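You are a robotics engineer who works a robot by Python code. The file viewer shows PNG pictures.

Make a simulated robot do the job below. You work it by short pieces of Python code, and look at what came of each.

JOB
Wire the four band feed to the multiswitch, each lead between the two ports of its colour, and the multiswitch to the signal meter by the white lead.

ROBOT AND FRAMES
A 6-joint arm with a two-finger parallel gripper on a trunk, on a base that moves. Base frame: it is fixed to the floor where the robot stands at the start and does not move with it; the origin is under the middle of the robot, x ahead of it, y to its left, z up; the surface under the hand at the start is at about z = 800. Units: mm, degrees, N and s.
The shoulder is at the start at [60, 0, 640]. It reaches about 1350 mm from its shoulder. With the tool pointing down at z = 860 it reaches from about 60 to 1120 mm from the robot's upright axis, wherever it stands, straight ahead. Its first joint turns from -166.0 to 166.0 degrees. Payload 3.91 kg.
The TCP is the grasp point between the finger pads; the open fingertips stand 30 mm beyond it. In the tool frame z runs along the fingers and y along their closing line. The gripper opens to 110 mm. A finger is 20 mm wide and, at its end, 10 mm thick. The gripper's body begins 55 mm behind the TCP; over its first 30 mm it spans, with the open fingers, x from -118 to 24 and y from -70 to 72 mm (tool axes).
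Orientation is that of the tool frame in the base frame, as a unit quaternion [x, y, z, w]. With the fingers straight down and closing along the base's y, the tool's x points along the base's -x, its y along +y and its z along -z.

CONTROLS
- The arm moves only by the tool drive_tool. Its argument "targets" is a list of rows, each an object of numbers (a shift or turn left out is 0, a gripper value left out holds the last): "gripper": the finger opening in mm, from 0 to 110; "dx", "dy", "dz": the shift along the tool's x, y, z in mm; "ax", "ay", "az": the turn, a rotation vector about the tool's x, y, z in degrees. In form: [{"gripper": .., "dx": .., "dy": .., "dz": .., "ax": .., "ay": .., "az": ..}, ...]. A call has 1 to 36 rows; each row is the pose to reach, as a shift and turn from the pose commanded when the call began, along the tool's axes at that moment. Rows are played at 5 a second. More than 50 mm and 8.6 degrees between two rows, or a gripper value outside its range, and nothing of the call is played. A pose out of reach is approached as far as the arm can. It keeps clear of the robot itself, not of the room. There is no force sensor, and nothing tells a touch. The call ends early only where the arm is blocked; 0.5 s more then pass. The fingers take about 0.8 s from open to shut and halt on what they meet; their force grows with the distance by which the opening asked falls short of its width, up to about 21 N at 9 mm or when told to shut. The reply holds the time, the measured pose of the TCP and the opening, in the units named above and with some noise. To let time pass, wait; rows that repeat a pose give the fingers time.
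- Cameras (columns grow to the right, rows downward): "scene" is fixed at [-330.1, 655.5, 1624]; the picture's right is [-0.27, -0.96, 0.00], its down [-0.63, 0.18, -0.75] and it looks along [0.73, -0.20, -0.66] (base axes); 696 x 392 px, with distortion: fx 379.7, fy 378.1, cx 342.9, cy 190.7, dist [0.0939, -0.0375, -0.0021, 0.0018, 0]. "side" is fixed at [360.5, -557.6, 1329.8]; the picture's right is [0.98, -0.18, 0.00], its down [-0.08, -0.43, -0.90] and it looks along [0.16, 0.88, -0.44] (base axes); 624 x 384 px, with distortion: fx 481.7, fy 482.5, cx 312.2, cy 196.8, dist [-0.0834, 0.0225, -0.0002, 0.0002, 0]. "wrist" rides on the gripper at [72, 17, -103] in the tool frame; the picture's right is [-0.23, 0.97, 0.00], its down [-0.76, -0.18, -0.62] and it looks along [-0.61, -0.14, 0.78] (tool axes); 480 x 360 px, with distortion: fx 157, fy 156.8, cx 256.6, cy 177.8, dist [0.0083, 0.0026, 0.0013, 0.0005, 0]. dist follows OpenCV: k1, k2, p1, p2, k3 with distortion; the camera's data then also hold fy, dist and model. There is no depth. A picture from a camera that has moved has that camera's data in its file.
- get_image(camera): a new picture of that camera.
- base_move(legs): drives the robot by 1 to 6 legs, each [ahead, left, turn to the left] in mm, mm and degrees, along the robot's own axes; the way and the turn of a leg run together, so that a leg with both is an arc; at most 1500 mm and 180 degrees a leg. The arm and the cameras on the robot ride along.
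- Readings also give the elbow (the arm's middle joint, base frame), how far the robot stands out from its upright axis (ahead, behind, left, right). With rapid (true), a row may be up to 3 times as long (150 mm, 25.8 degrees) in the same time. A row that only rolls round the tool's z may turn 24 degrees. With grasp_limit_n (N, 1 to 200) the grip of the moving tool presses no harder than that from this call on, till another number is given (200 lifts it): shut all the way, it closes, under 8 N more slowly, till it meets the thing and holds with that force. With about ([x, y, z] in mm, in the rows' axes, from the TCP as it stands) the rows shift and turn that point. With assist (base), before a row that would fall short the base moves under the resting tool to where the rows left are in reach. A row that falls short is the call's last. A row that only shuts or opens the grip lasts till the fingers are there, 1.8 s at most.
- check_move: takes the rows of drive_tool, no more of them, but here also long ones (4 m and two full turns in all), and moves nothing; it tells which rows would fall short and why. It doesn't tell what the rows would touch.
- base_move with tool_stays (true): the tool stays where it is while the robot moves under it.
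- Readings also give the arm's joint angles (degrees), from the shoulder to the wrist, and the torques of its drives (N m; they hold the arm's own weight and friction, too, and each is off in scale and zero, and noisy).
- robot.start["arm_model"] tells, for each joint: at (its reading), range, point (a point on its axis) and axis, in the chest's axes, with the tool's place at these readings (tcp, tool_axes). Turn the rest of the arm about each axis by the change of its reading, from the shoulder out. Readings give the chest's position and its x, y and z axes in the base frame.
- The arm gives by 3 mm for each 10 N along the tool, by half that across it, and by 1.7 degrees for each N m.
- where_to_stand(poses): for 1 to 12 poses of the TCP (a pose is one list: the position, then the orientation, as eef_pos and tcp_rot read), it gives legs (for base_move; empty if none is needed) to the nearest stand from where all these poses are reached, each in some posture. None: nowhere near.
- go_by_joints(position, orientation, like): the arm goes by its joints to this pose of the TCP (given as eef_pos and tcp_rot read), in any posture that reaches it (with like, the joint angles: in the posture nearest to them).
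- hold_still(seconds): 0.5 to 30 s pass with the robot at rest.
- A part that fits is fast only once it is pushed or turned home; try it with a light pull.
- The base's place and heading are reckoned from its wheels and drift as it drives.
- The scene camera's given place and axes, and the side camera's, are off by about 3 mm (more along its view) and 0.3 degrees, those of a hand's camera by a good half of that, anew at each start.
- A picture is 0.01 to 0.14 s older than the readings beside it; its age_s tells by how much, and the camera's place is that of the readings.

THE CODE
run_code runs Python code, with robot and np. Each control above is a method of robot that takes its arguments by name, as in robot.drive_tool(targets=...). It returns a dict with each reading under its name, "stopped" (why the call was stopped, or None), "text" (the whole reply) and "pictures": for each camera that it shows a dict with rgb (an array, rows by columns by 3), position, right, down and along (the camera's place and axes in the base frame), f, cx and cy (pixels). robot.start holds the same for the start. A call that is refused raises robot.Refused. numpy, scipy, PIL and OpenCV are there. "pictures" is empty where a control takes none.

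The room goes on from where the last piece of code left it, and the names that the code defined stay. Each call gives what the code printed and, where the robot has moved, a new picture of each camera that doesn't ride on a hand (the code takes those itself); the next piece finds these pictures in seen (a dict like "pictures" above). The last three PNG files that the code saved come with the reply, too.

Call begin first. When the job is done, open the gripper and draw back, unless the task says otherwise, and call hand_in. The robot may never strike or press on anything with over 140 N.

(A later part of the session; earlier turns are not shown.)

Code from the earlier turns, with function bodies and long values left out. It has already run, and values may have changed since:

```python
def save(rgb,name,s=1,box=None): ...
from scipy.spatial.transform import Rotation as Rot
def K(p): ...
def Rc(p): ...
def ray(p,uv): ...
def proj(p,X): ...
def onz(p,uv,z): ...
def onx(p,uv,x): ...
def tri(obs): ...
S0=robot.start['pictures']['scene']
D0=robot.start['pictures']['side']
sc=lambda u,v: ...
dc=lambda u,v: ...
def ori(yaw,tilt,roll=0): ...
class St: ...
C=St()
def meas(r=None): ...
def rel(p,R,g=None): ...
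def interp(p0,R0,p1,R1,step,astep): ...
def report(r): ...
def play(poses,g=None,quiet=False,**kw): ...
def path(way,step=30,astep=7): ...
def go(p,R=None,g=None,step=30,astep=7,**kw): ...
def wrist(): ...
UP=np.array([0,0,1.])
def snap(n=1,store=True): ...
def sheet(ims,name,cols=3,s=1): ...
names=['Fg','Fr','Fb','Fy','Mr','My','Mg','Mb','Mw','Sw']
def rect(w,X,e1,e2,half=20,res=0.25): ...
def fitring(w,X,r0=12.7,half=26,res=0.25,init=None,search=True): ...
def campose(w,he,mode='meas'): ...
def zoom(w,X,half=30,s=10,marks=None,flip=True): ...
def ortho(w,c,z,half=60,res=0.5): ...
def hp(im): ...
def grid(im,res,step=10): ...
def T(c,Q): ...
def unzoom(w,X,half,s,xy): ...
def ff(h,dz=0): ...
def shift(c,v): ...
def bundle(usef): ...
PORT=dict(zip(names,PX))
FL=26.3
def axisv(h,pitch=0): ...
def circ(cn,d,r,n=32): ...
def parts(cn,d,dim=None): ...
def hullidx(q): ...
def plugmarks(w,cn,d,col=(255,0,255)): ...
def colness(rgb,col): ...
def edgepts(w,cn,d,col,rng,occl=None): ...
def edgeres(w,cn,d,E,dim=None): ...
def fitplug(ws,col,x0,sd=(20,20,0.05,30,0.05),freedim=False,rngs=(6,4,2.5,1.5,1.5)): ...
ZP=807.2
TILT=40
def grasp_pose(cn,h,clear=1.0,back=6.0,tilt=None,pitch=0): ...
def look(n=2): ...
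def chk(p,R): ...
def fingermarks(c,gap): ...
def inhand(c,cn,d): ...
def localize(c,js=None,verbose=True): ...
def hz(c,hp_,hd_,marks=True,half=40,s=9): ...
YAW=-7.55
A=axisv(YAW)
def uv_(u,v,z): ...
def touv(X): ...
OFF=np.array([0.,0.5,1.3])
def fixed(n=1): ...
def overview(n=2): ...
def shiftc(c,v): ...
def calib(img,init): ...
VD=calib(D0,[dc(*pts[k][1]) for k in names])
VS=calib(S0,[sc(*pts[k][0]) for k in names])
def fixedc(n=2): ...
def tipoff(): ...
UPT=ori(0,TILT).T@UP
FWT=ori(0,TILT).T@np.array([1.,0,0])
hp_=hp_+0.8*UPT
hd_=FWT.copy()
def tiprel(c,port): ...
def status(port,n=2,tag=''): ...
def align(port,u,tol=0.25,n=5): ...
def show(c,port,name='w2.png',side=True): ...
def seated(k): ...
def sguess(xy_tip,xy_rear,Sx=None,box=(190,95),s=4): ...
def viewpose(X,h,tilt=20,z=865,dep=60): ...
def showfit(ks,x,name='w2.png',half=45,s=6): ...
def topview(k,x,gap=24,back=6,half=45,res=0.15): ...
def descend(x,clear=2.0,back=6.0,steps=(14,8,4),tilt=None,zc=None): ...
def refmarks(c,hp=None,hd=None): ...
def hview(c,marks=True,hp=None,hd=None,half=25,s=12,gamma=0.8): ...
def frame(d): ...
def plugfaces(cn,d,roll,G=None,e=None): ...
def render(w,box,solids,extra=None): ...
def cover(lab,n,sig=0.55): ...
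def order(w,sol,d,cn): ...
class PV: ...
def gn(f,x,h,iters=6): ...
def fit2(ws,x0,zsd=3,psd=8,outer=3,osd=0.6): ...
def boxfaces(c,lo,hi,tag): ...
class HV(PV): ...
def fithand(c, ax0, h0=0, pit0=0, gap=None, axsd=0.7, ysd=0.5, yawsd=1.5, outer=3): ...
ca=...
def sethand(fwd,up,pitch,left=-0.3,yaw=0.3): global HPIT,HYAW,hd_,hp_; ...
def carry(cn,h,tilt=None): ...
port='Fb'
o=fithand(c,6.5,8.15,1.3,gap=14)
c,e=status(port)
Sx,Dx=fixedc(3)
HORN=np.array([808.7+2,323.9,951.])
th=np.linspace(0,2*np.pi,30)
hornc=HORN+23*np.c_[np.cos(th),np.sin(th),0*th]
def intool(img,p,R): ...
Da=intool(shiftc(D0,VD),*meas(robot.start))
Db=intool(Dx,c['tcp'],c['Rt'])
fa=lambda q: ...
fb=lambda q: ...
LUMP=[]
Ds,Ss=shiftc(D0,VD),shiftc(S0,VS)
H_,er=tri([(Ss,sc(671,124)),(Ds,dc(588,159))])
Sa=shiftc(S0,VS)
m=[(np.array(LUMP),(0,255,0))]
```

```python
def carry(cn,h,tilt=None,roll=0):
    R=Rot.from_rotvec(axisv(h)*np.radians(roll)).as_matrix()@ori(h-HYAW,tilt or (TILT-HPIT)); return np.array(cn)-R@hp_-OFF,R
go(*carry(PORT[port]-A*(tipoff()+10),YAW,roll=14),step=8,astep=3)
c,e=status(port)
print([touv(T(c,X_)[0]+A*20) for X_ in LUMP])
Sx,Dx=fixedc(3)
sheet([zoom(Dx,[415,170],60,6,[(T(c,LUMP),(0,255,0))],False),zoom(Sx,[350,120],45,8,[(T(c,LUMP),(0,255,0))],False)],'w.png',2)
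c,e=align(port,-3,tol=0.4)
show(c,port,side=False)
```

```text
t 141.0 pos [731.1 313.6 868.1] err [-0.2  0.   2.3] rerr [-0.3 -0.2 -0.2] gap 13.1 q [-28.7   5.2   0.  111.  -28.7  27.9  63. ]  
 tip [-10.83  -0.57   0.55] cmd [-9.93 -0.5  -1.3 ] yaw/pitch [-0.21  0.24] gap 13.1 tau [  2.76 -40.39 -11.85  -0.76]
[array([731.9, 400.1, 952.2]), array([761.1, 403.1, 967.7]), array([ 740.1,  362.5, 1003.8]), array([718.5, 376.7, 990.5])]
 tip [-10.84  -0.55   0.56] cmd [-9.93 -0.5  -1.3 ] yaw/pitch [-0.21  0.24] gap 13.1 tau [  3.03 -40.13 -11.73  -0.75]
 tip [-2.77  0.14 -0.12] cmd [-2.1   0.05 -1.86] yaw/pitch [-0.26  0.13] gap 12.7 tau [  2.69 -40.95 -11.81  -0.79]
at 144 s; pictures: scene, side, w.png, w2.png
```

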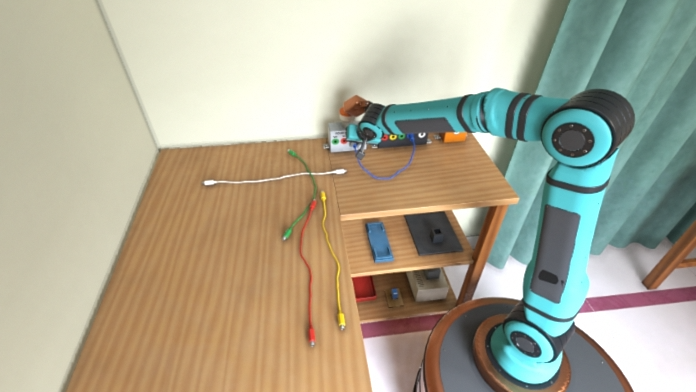

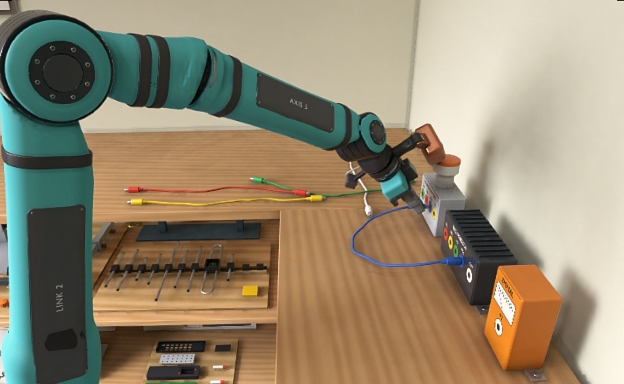

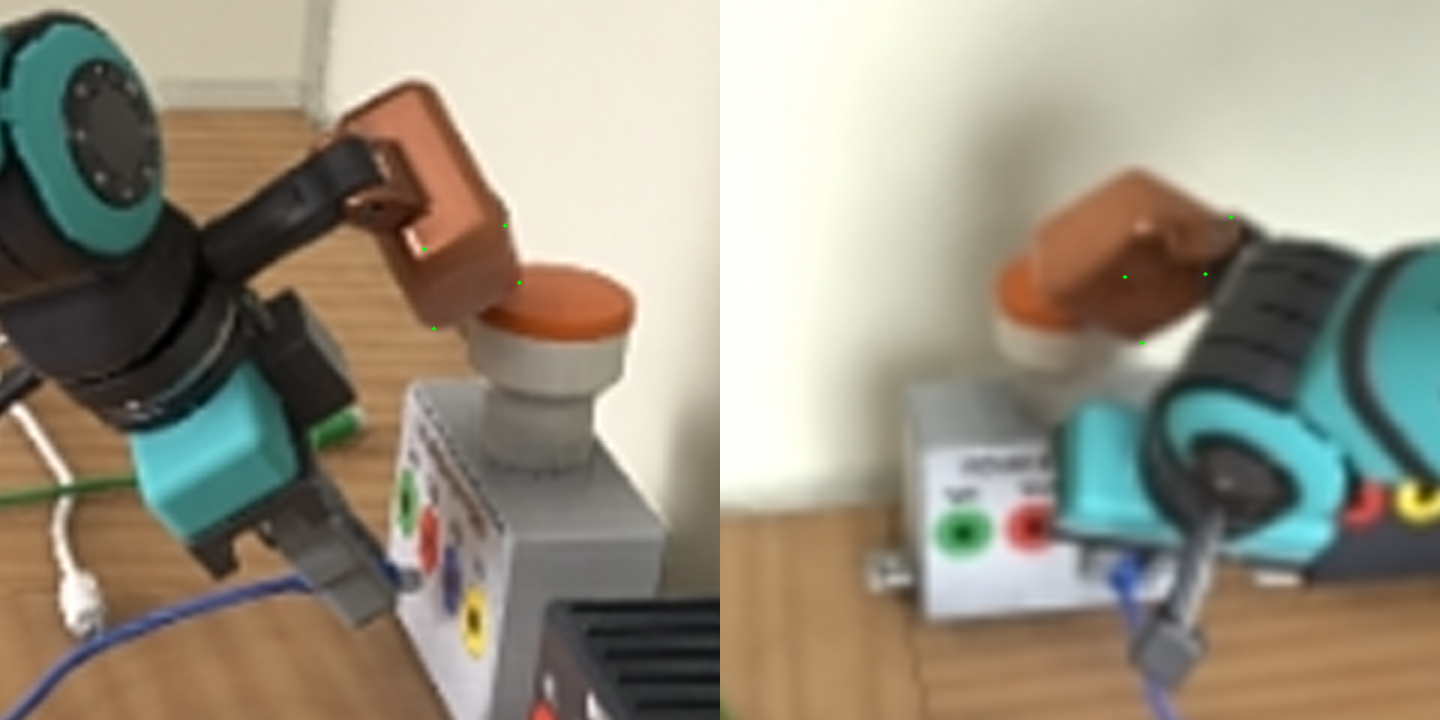

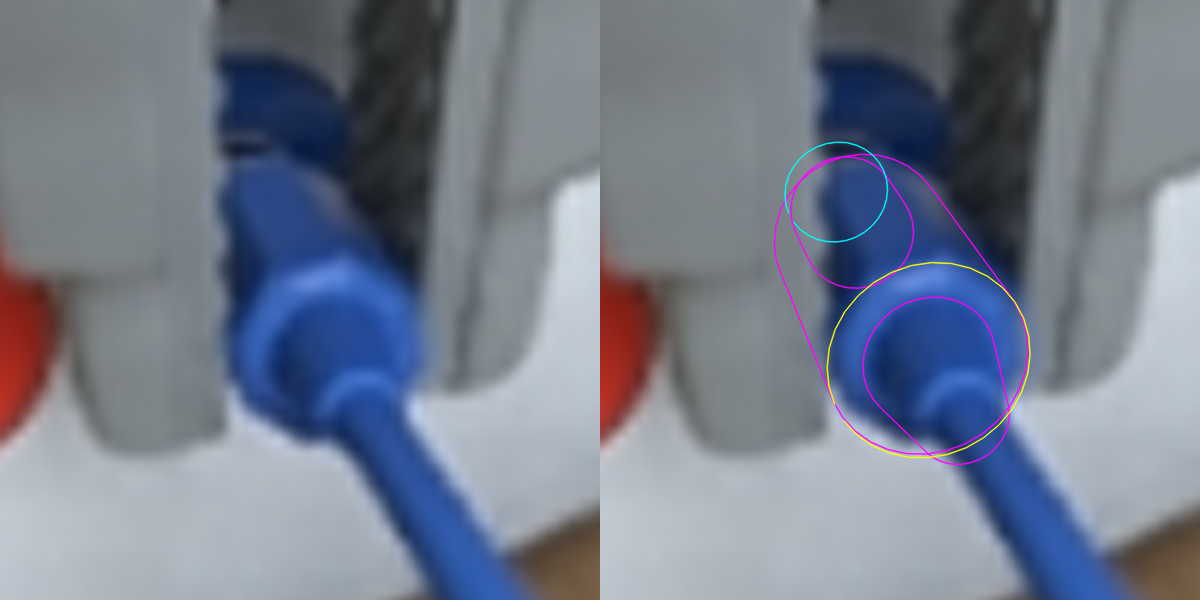

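```python
def cmdtip(port): return touv(C.p+C.R@(hp_+hd_*tipoff()))-touv(PORT[port])
def insert(port,e,maxlag=5.5):
    lag0=cmdtip(port)[0]-e[0]; hist=[e[0]]
    for i in range(14):
        st=3 if e[0]<5 else 2
        go(C.p+A*st,None,step=3,quiet=True); c,e=status(port); hist.append(e[0])
        lag=cmdtip(port)[0]-e[0]-lag0
        if lag>maxlag: break
    print('depth',round(e[0],2),'lag',round(lag,2)); return c,e,lag
c,e,lag=insert(port,e); show(c,port)
```

```text
tip [ 0.02 -0.02 -0.26] cmd [ 0.9   0.05 -1.86] yaw/pitch [-0.23  0.21] gap 12.7 tau [  2.86 -41.35 -11.75  -0.79]
 tip [ 2.26  0.65 -0.24] cmd [ 3.9   0.05 -1.86] yaw/pitch [-0.05  0.06] gap 12.7 tau [  4.9  -42.68 -12.98  -1.09]
 tip [ 4.63  0.5  -0.52] cmd [ 6.9   0.05 -1.86] yaw/pitch [ 0.06 -0.47] gap 12.7 tau [  6.62 -41.1  -14.09  -1.43]
 tip [ 5.96  0.43 -0.51] cmd [ 9.9   0.05 -1.86] yaw/pitch [ 0.21 -0.63] gap 12.7 tau [  8.18 -40.36 -15.08  -1.77]
 tip [ 8.91  0.46 -0.5 ] cmd [11.9   0.05 -1.86] yaw/pitch [ 0.2  -0.49] gap 12.7 tau [  7.69 -40.87 -14.19  -1.29]
 tip [ 9.74  0.49 -0.57] cmd [13.9   0.05 -1.86] yaw/pitch [ 0.24 -0.51] gap 12.7 tau [  8.62 -40.38 -15.2   -1.59]
 tip [ 9.99  0.51 -0.62] cmd [15.9   0.05 -1.86] yaw/pitch [ 0.17 -0.64] gap 12.7 tau [ 11.14 -39.37 -16.93  -2.21]
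 tip [11.25  0.55 -0.6 ] cmd [17.9   0.05 -1.86] yaw/pitch [ 0.39 -0.83] gap 12.6 tau [ 13.   -39.63 -17.7   -2.72]
depth 11.25 lag 5.98
at 152 s; pictures: scene, side, w2.png
```

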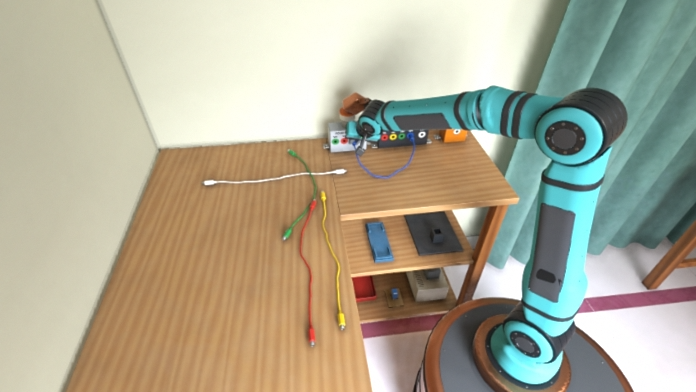

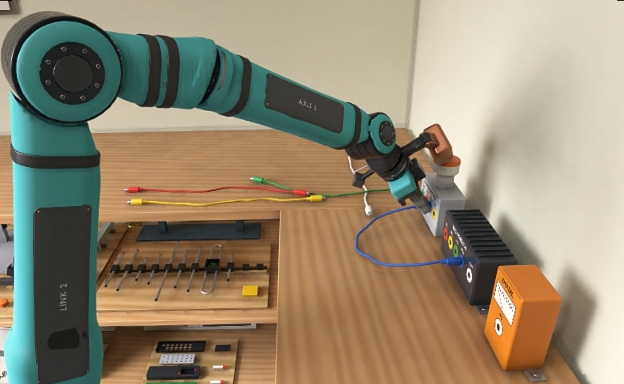

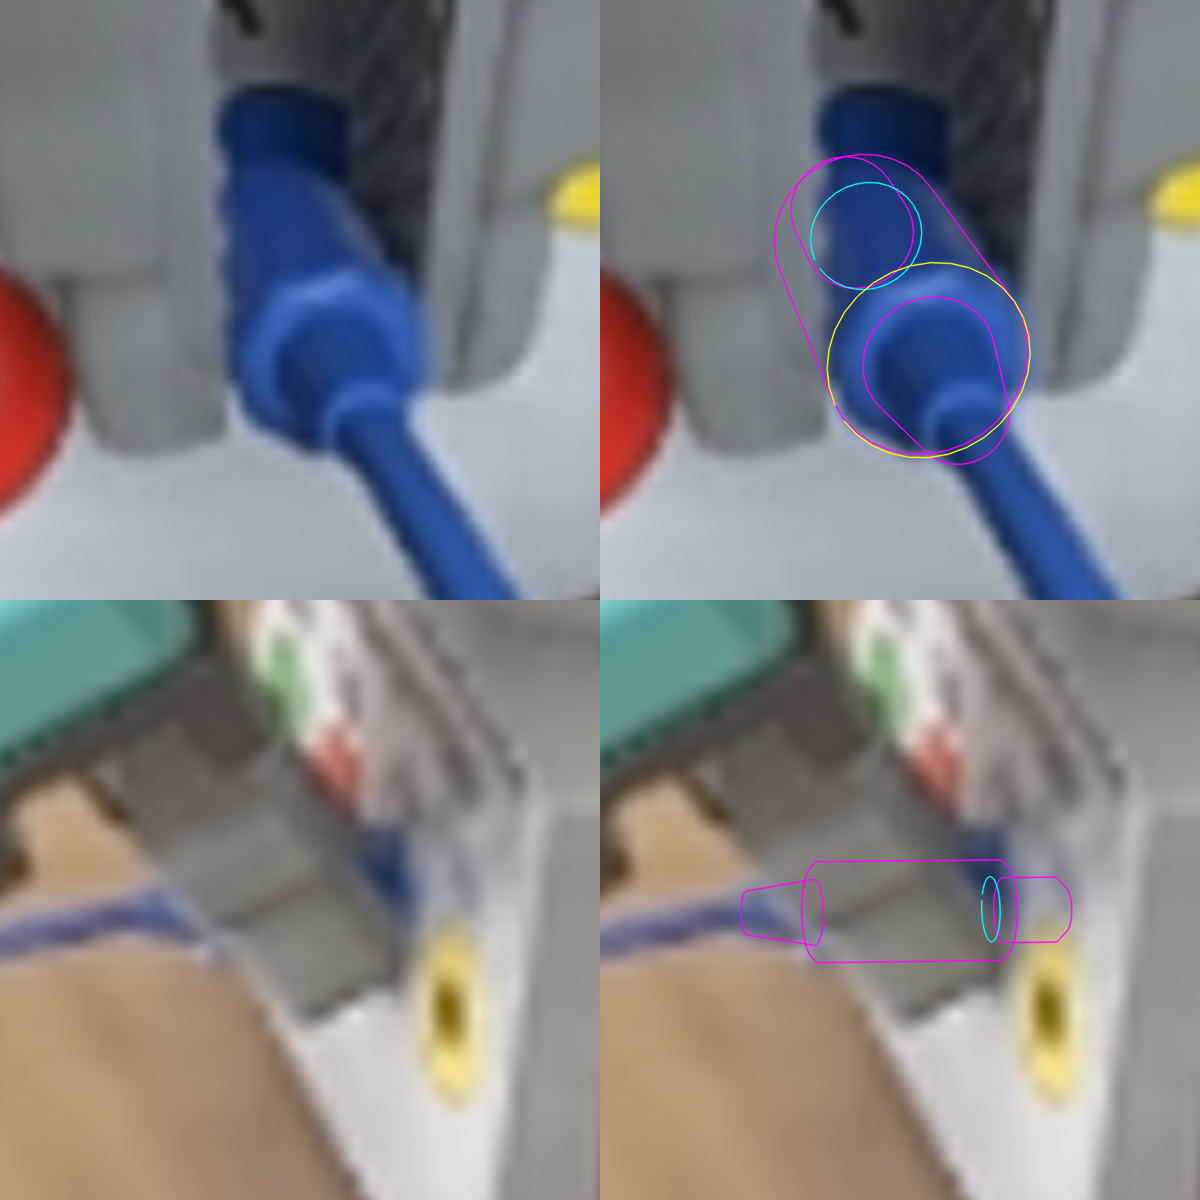

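```python
def pulltest(port,e,lag,pull=2.3):
    go(C.p-A*lag,None,step=2,quiet=True); c,e1=status(port,tag='neutral')
    go(C.p-A*pull,None,step=1.5,quiet=True); c,e2=status(port,tag='pull   ')
    go(C.p+A*(pull+3),None,step=2,quiet=True); c,e3=status(port,tag='press  ')
    go(C.p-A*2.5,None,step=2,quiet=True); c,e4=status(port,tag='rest   ')
    print('moved under pull',round(e1[0]-e2[0],2)); return e1[0]-e2[0]
def release(port,gap=22):
    play([(C.p,C.R)],g=gap,quiet=True)
    upd=C.R@UPT
    go(C.p+upd*20-A*12,None,step=8,quiet=True)
    go(C.p+UP*20-A*25,None,step=15,quiet=True)
    c=localize(look(3),js=[j for j in range(10) if names[j]!=port]); Sx,Dx=fixedc(4); Dx['rgb']=255*(Dx['rgb']/255)**0.7
    sheet([zoom(c,seated(port),25,12),zoom(c,seated(port),25,12,plugmarks(c,seated(port),A)),zoom(Dx,seated(port),20,15,None,False),zoom(Dx,seated(port),20,15,plugmarks(Dx,seated(port),A),False)],'w2.png',2)
    overview(); return c
mv=pulltest(port,e,lag)
if mv<0.5: c=release(port)
```

```text
neutral tip [11.23  0.54 -0.55] cmd [11.92  0.05 -1.86] yaw/pitch [ 0.3  -0.24] gap 12.6 tau [  6.81 -42.06 -12.65  -0.72]
pull    tip [11.28  0.47 -0.38] cmd [ 9.62  0.05 -1.86] yaw/pitch [0.01 0.06] gap 12.6 tau [  2.   -44.71  -9.95  -0.14]
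press   tip [10.99  0.82 -0.23] cmd [14.92  0.05 -1.86] yaw/pitch [ 0.19 -0.51] gap 12.6 tau [  9.03 -41.58 -15.13  -1.76]
rest    tip [11.44  0.48 -0.56] cmd [12.42  0.05 -1.86] yaw/pitch [ 0.14 -0.4 ] gap 12.6 tau [  6.2  -42.27 -13.64  -1.24]
moved under pull -0.04
loc ['Fr', 'Mr', 'My', 'Mg', 'Mb', 'Mw'] [-0.83 -0.63  0.01  0.01  0.01 -0.06] rms 0.26 tcp-cmd [-0.18 -0.95  1.82]
at 161 s; pictures: scene, side, w2.png, s.png
```

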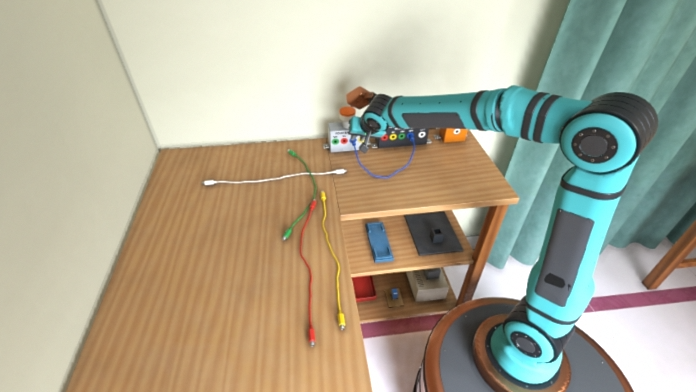

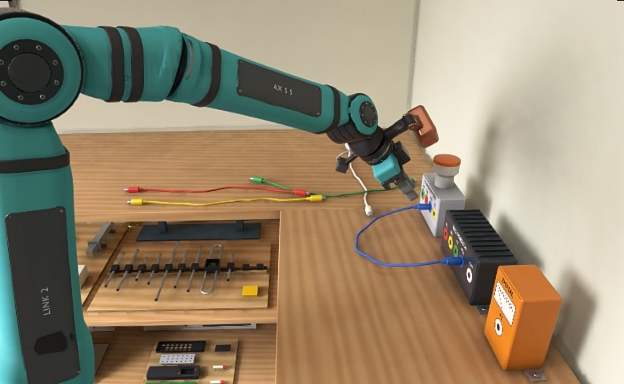

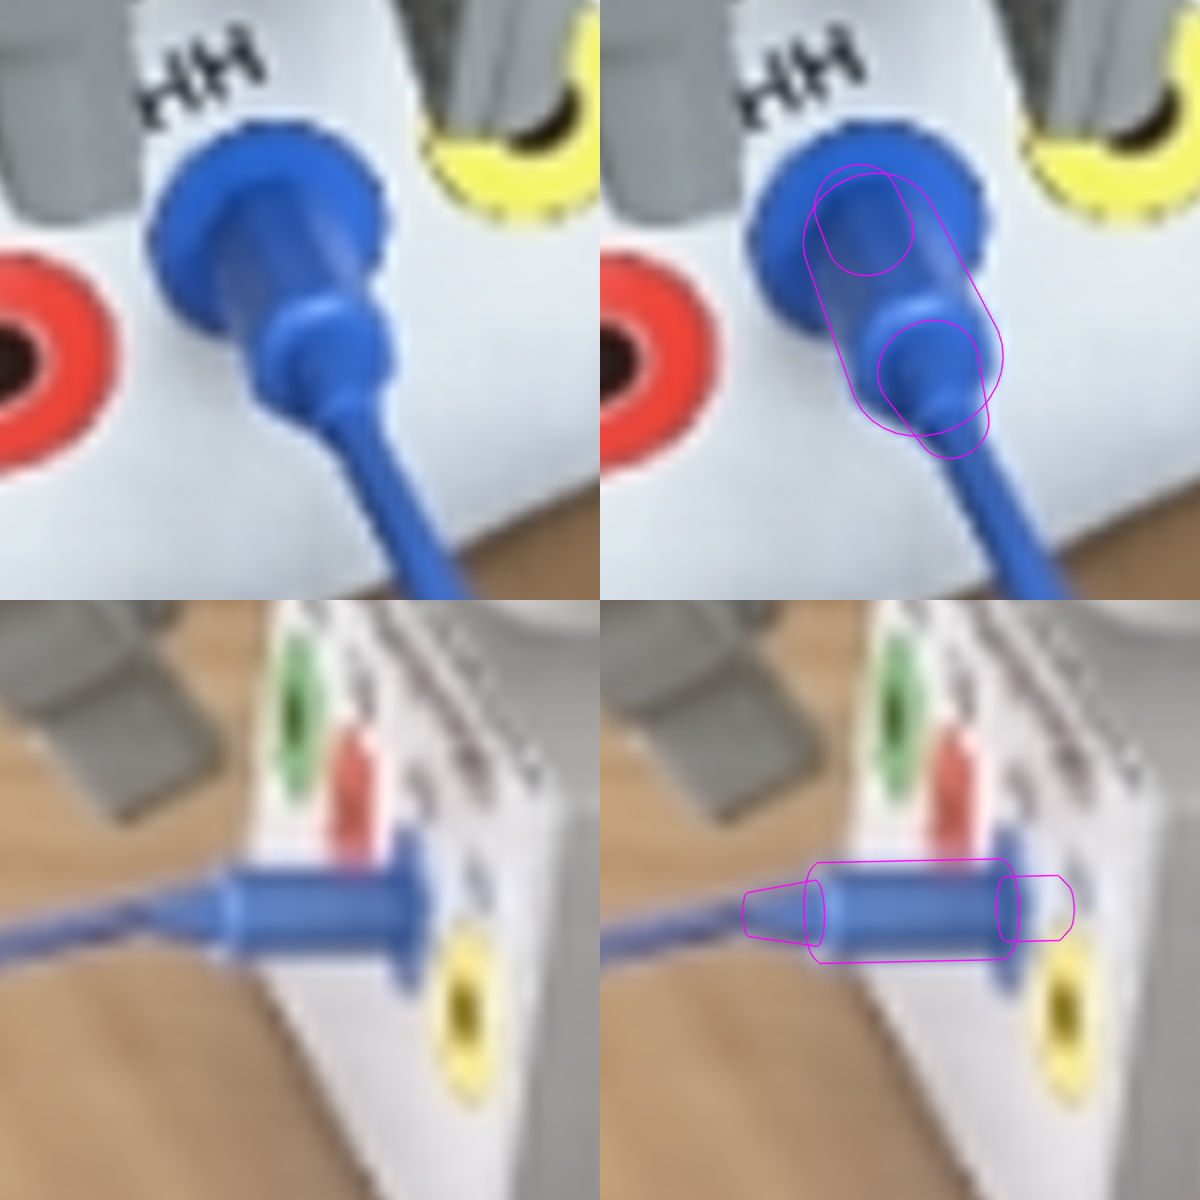

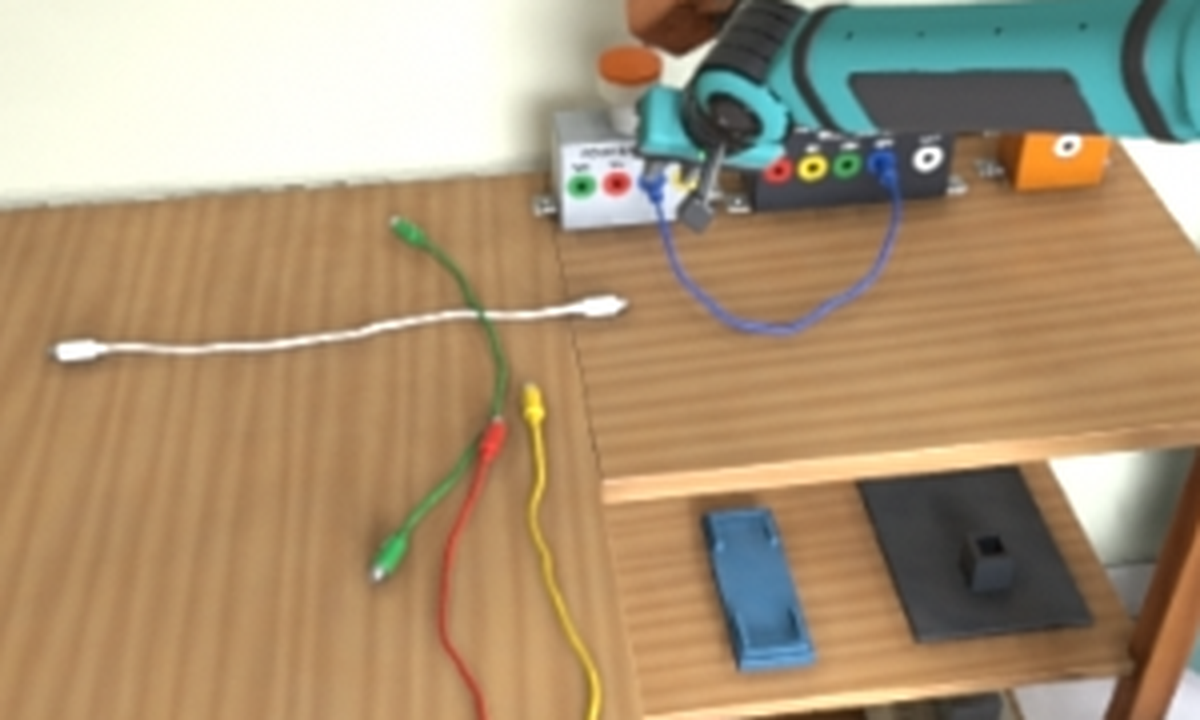

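```python
def survey(xg,col,side=1,gap=28,dh=55,tilt=None,first=None,zsd=1.5,psd=4):
    h=xg[3]
    v1=viewpose(xg,h+side*dh,20,872,58); v2=viewpose(xg,h,22,868,55)
    P=path((first or [])+[(v1[0]+UP*50,v1[1]),v1])
    t=robot.check_move(targets=[rel(*a) for a in P[-36:]])['text'] if len(P)<=36 else 'long'
    if 'every row' not in t and t!='long': print(t); raise RuntimeError('reach')
    play(P,g=gap); k1=look(2)
    go(*v2,quiet=True); k2=look(2)
    x=fitplug([k1,k2],col,xg[:5],sd=(20,20,1,30,3),rngs=(12,8,5,2.5,1.5))
    gp,gR=grasp_pose(np.array([x[0],x[1],ZP]),x[3],clear=3,tilt=tilt)
    go(gp+UP*28,gR); k3=look(2)
    v,ims=fit2([k1,k2,k3],x[:5],zsd=zsd,psd=psd)
    sheet(ims,'w2.png',3); sheet([k['rgb'][::-1,::-1] for k in (k1,k2)],'w.png',2,1.5)
    return v,(k1,k2,k3)
xg=sguess((531,384),(535,422)); print(xg,touv(xg[:3]))
v,KS=survey(xg,'y',side=1,first=[(C.p-A*80+UP*40,ori(YAW,30))])
```

```text
[559.4 475.7 807.2  -9.2   0. ] [492.1 545.  807.2]
t 163.9 pos [583.6 477.5 876. ] err [-1.4  1.5  4. ] rerr [ 0.   0.1 -0.1] gap 27.9 q [-42.1   6.    0.  105.    1.7  48.9  -4.4]  
plug [558.85 476.76 809.4   -7.    -0.53  28.2    7.35] n [84, 69] rms 0.44
t 168.2 pos [543.3 479.1 861.3] err [-0.4  0.5  3.5] rerr [-0.1  0.1 -0. ] gap 27.9 q [-54.7   4.9   0.  112.1 -46.3  51.8  87.7]  
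fit2 [560.28 477.6  807.19  -7.52  -0.27   0.98] sd [0.39 0.36 0.39 0.17 0.31 0.75] offs [ 0.41  0.7  -0.57 -0.82 -0.36 -1.13  0.41 -0.34  1.35] cost 217.0
at 169 s; pictures: scene, side, w2.png, w.png
```

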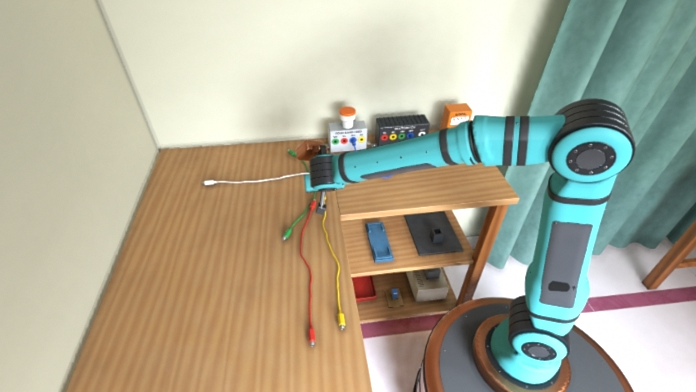

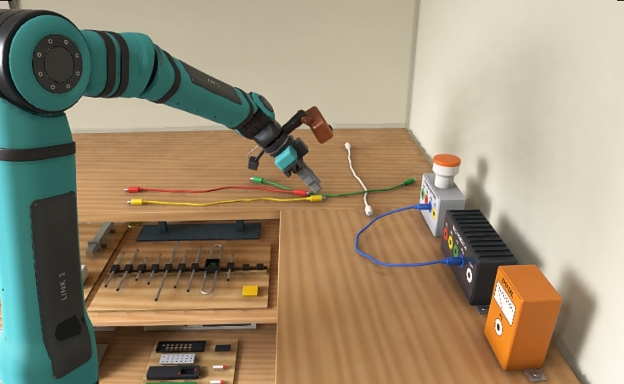

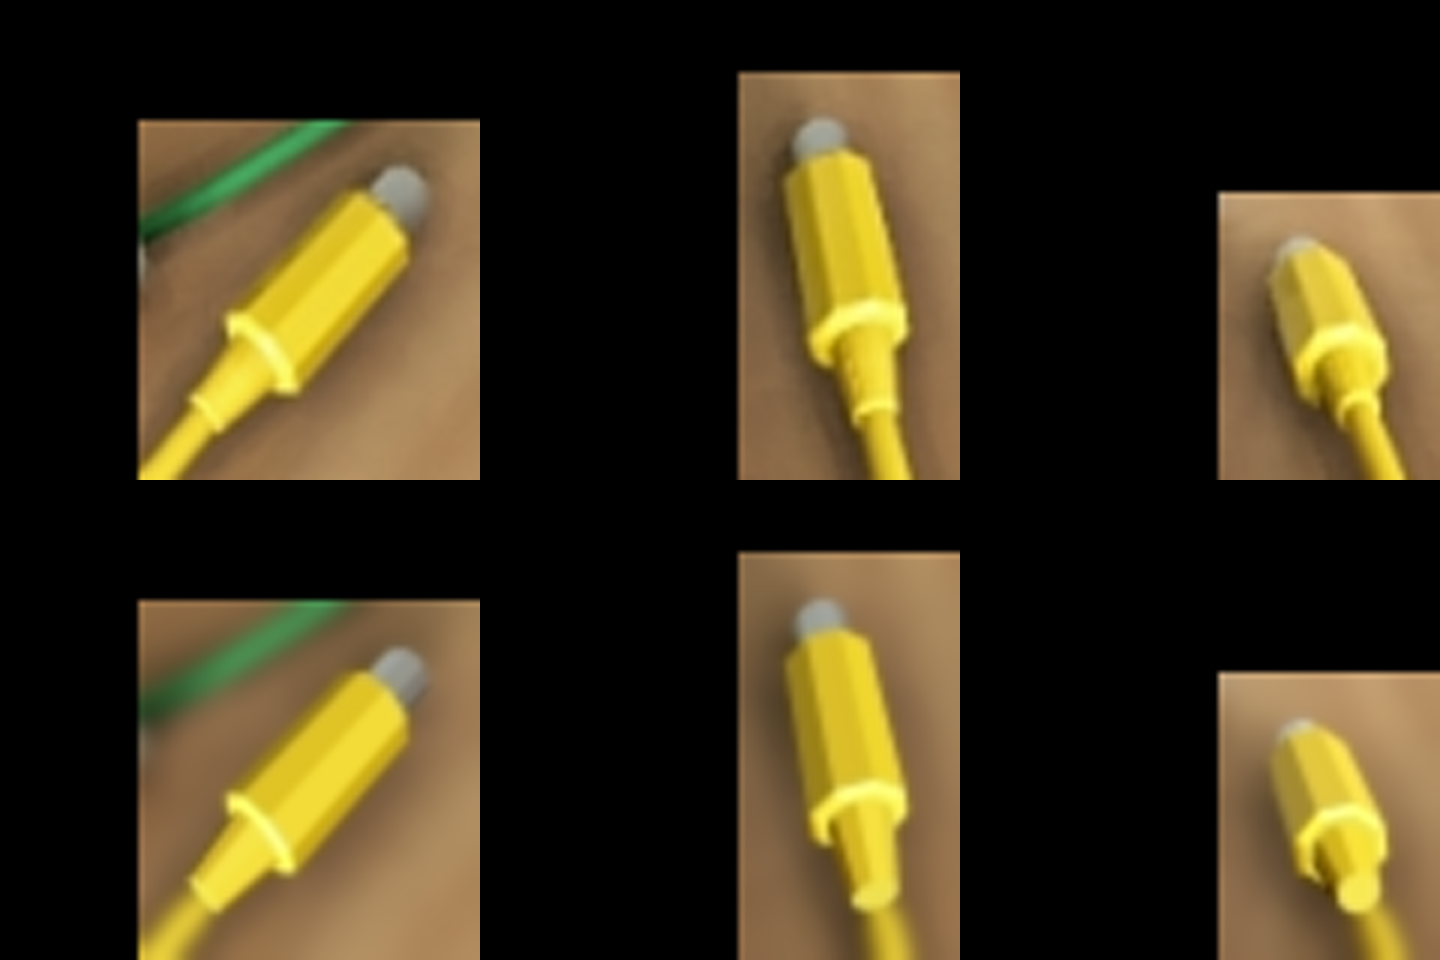

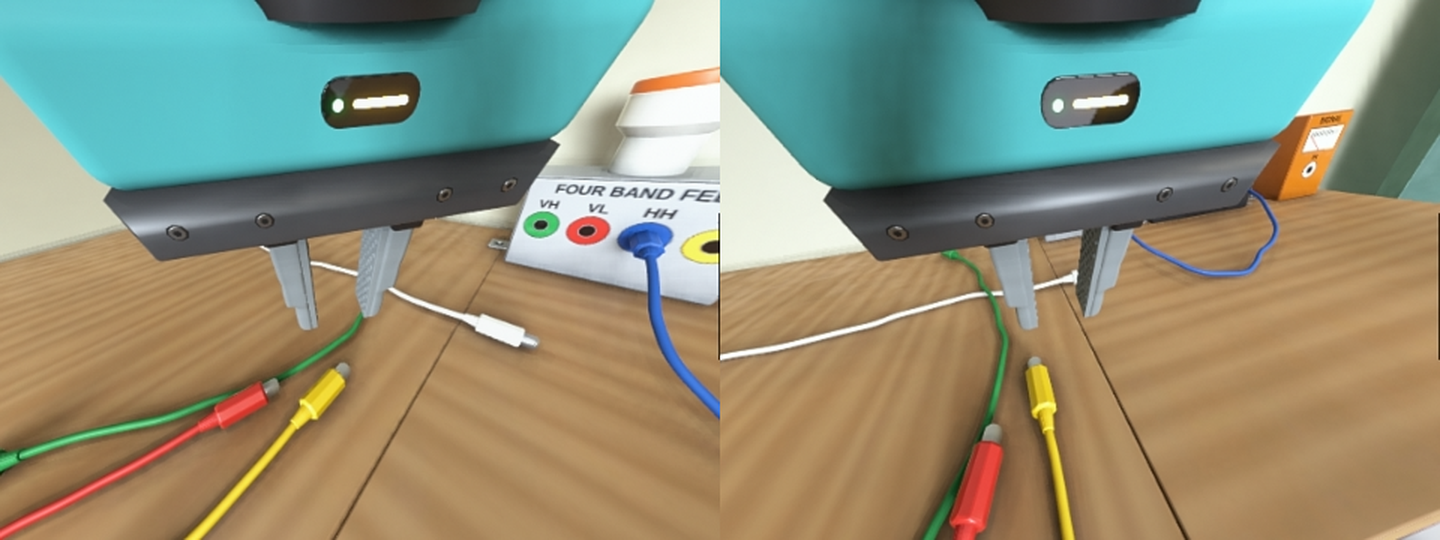

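```python
def taus(n=3):
    return np.mean([robot.hold_still(seconds=0.5)['joint torques'] for i in range(n)],0)
def settle(thr=1.3,maxn=6,st=0.7):
    t0=taus(3)
    for i in range(maxn):
        go(C.p-UP*st,None,quiet=True); t1=taus(2); dt=t1-t0
        print('  down',i,dt[[1,3]].round(2))
        if dt[1]>thr: return True
    return False
c=descend(v,clear=4.5,back=6,steps=(12,5))
settle()
c=look(3); fw=(inhand(c,v[:3],A)[0]-[10,0,FL])@FWT
print('fwd',fw, 'corner',T(c,[10,0,FL]))
o=fithand(c,6,5.5,0,axsd=0.7,ysd=2,yawsd=4); sheet(o[3],'w2.png',2)
```

```text
12 cam [-0.2  0.2  2.8] tcp [ 0.3 -0.4  3.6] tau [  2.8 -39.9 -10.9  -0.1]
5 cam [-0.2 -0.9  3.1] tcp [ 0.3 -0.9  3. ] tau [  2.9 -40.1 -10.9  -0.2]
0 cam [-0.3 -0.2  2.3] tcp [0.1 0.3 3. ] tau [  2.9 -40.  -11.1  -0.1]
corner [554.3 478.5 804.5] inhand [ 3.7 -0.1 28.1]
  down 0 [-0.1 -0.3]
  down 1 [-0.2 -0.3]
  down 2 [1.6 0.1]
fwd 5.968039790004288 corner [[554.6 479.9 802.2]]
hand fwd,left,up,yaw,pitch,roll [ 5.95 -1.    4.4  -0.22  0.08 -1.83] sd [0.48 0.14 0.21 0.52 0.66 1.42] tip up 4.44 cost 74.0
at 179 s; pictures: scene, side, w2.png
```

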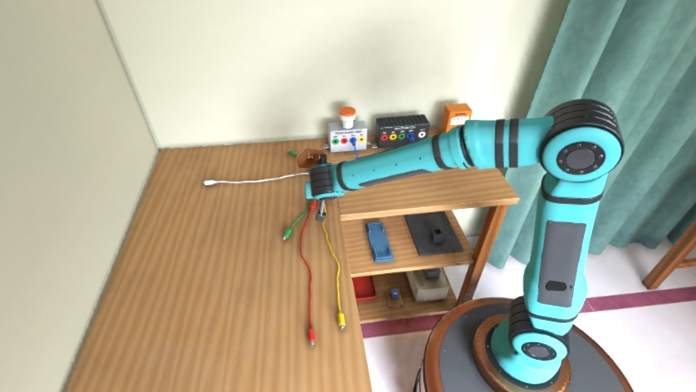

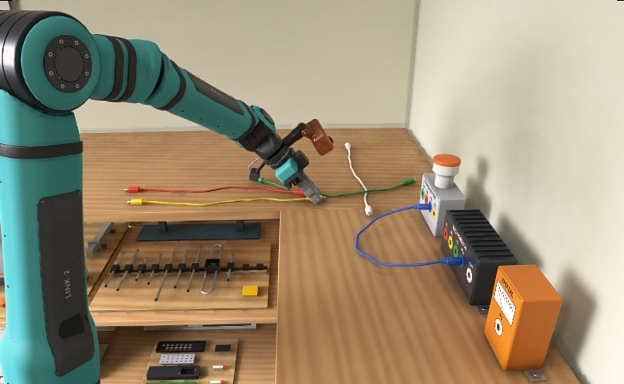

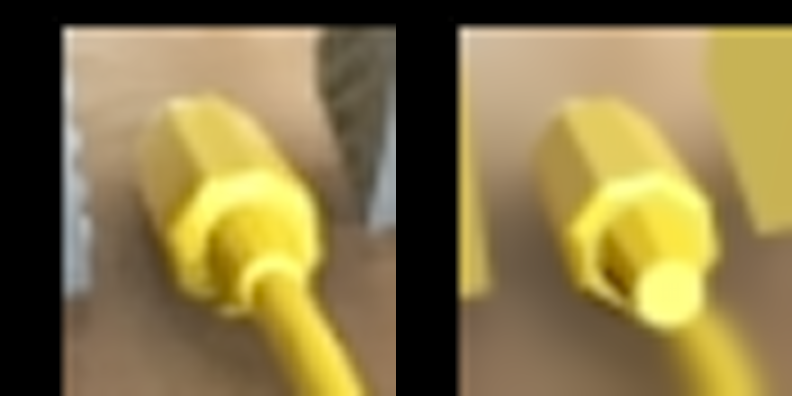

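```python
def closelift(fw,up,pit=0,steps=(3,8,20),back=0):
    play([(C.p,C.R)],g=0); c=look(2); L=[fithand(c,fw,up,pit,gap=14,axsd=0.3)]
    for dz in steps:
        go(C.p+UP*dz-(C.R@FWT)*back*dz,None,step=3,quiet=True); c=look(2); print('gap',c['gap'])
        if c['gap']<10: break
        L.append(fithand(c,fw,L[-1][2][2],L[-1][2][4],gap=14,axsd=0.3))
    sheet([o[3][0] for o in L]+[o[3][1] for o in L],'w2.png',len(L))
    return np.mean([o[2] for o in L[1:]],0) if c['gap']>10 else None
hv=closelift(6,4.4); print(hv)
```

```text
t 179.6 pos [544.5 478.8 829.2] err [-0.6 -1.1  3.2] rerr [ 0.1  0.  -0. ] gap 12.9 q [-54.6   6.3   0.  113.8 -48.1  49.8  91.3]  
hand fwd,left,up,yaw,pitch,roll [ 5.98 -0.77  4.7  -0.22 -0.09 -0.28] sd [0.27 0.15 0.21 0.55 0.79 1.43] tip up 4.67 cost 89.0
gap 12.9
hand fwd,left,up,yaw,pitch,roll [ 5.88 -0.62  4.76  0.37 -0.42 -0.17] sd [0.28 0.14 0.24 0.58 0.88 1.35] tip up 4.59 cost 96.0
gap 12.9
hand fwd,left,up,yaw,pitch,roll [ 5.89 -0.65  4.77  0.09 -0.4  -0.79] sd [0.28 0.15 0.24 0.56 0.91 1.42] tip up 4.61 cost 87.0
gap 12.9
hand fwd,left,up,yaw,pitch,roll [ 5.83 -0.62  4.67  0.04 -0.48 -0.37] sd [0.28 0.15 0.23 0.59 0.8  1.56] tip up 4.47 cost 102.0
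[ 5.9 -0.6  4.7  0.2 -0.4 -0.4]
at 185 s; pictures: scene, side, w2.png
```

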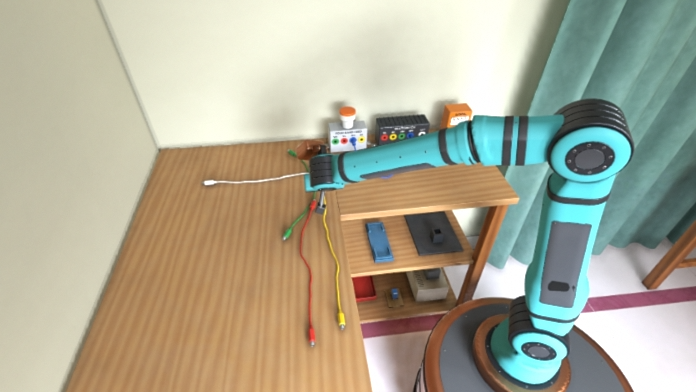

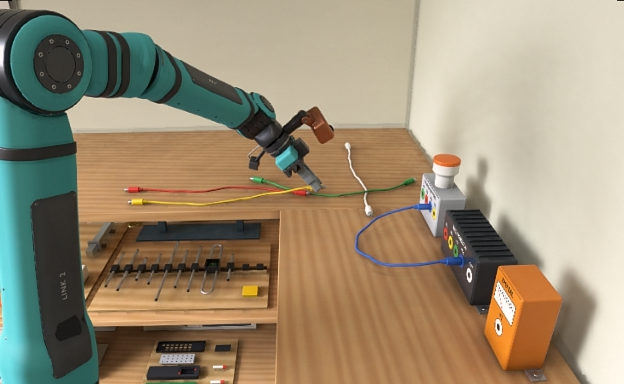

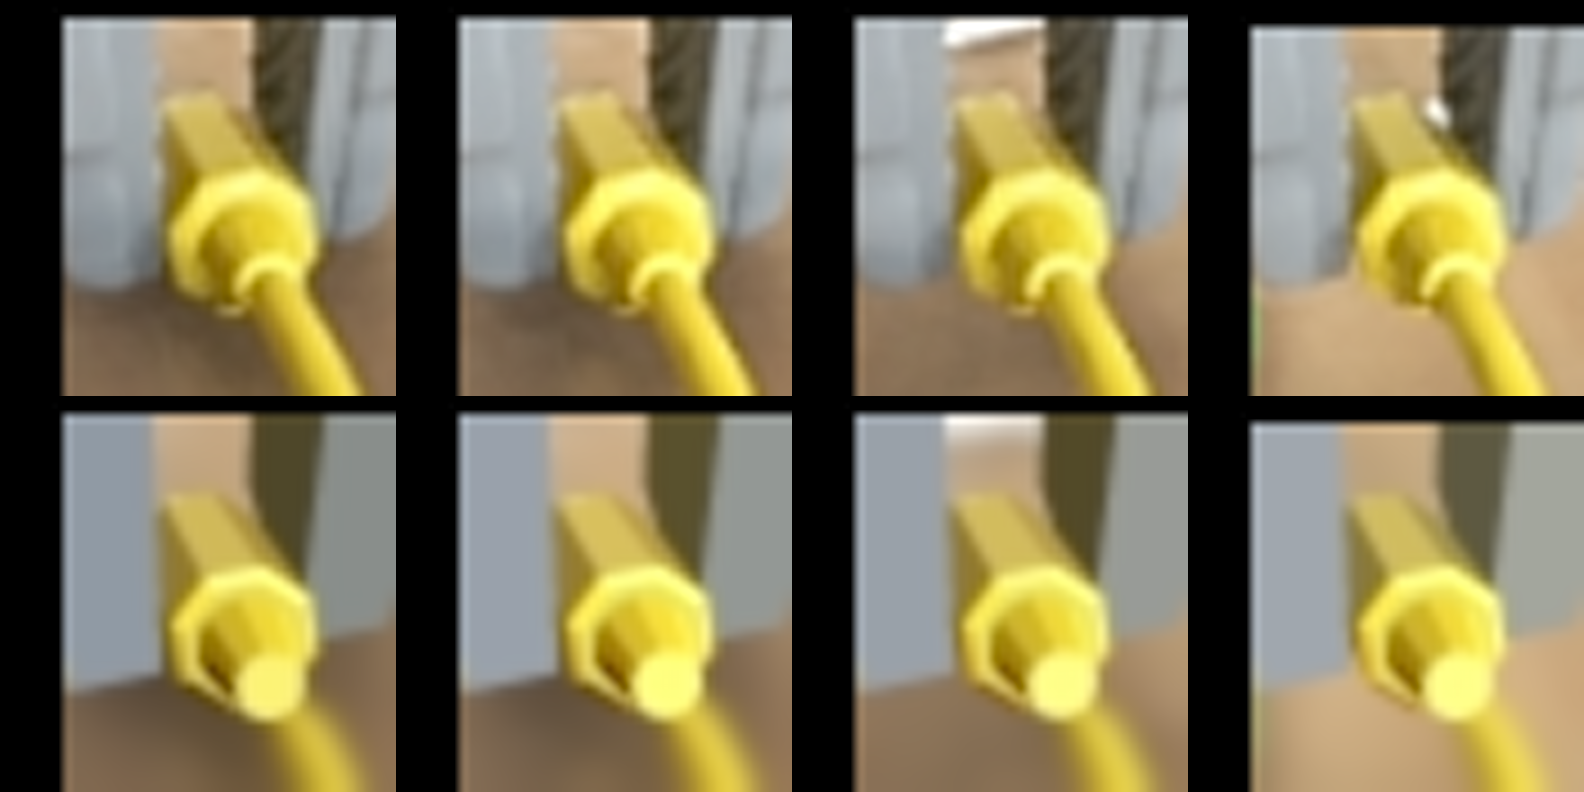

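```python
sethand(5.9,5.0,-0.3,left=-0.55,yaw=0)
port='My'
play(path([carry(uv_(530,550,900),YAW),carry(uv_(600,555,1000),YAW),carry(uv_(680,555,1080),YAW)],step=14))
c=look(2); o=fithand(c,5.9,4.7,-0.3,gap=14,axsd=0.3); sheet(o[3],'w2.png',2)
F=overview()
```

```text
t 190.6 pos [ 731.1  462.5 1103. ] err [-0.9 -0.4  2.8] rerr [-0.1  0.1 -0.1] gap 12.9 q [-41.8  12.2   0.   77.  -32.7  65.6  56.5]  
hand fwd,left,up,yaw,pitch,roll [ 5.99 -0.58  4.53  0.27 -0.38 -1.24] sd [0.28 0.11 0.13 0.42 0.38 1.48] tip up 4.38 cost 83.0
at 191 s; pictures: scene, side, w2.png, s.png
```

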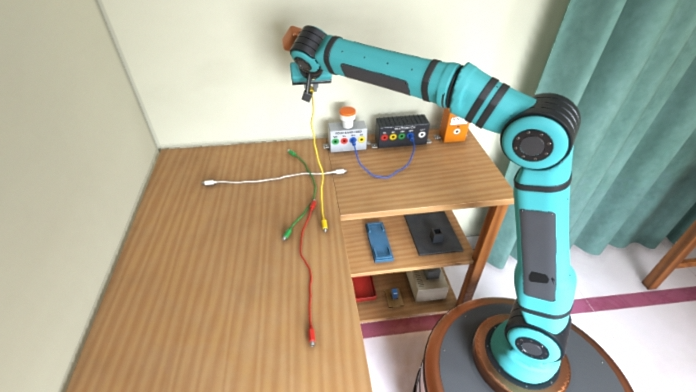

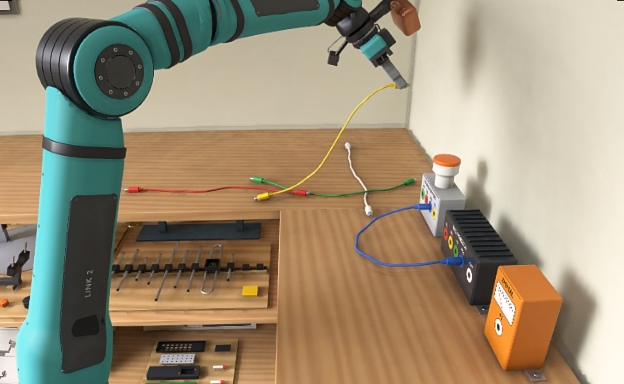

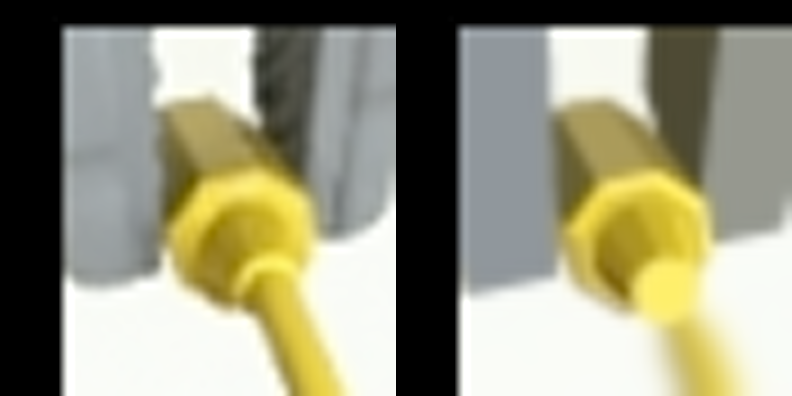

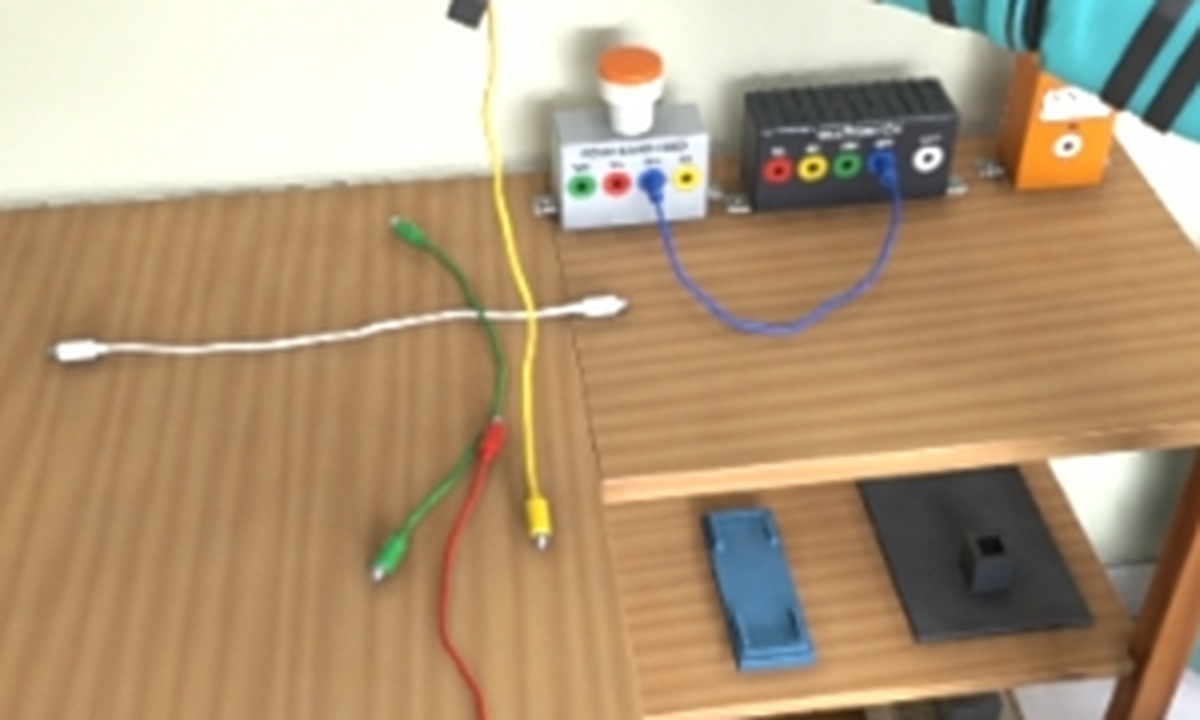

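```python
play(path([carry(uv_(685,555,1135),YAW)],step=10))
Sx,Dx=fixedc(2); save(Dx['rgb'],'w.png',3,(200,30,480,290))
print(touv(sguess((541,549),(538,497))[:3]))
play(path([carry(uv_(680,470,1110),YAW),carry(uv_(670,380,1040),YAW),carry(uv_(665,300,950),YAW),carry(PORT[port]-A*(tipoff()+40)+UP*35,YAW)],step=14))
c=look(2); o=fithand(c,5.9,4.7,-0.3,gap=14,axsd=0.3); sheet(o[3],'w2.png',2)
F=overview()
```

```text
t 192.9 pos [ 737.6  462.2 1157.6] err [ 0.7 -0.   2.4] rerr [-0.1  0.1 -0.1] gap 12.9 q [-41.5  13.5   0.   69.5 -31.3  70.7  52.7]  
[356.9 553.5 807.2]
t 199.8 pos [681.2 175.3 906.6] err [-1.4  0.8  2.6] rerr [ 0.  -0.  -0.1] gap 12.9 q [-21.4  -4.3   0.  117.2 -33.2  35.1  51.1]  
hand fwd,left,up,yaw,pitch,roll [ 6.01 -0.62  5.62  0.41  2.71 -2.26] sd [0.28 0.11 0.14 0.42 0.4  1.3 ] tip up 6.72 cost 134.0
at 200 s; pictures: scene, side, w.png, w2.png, s.png
```

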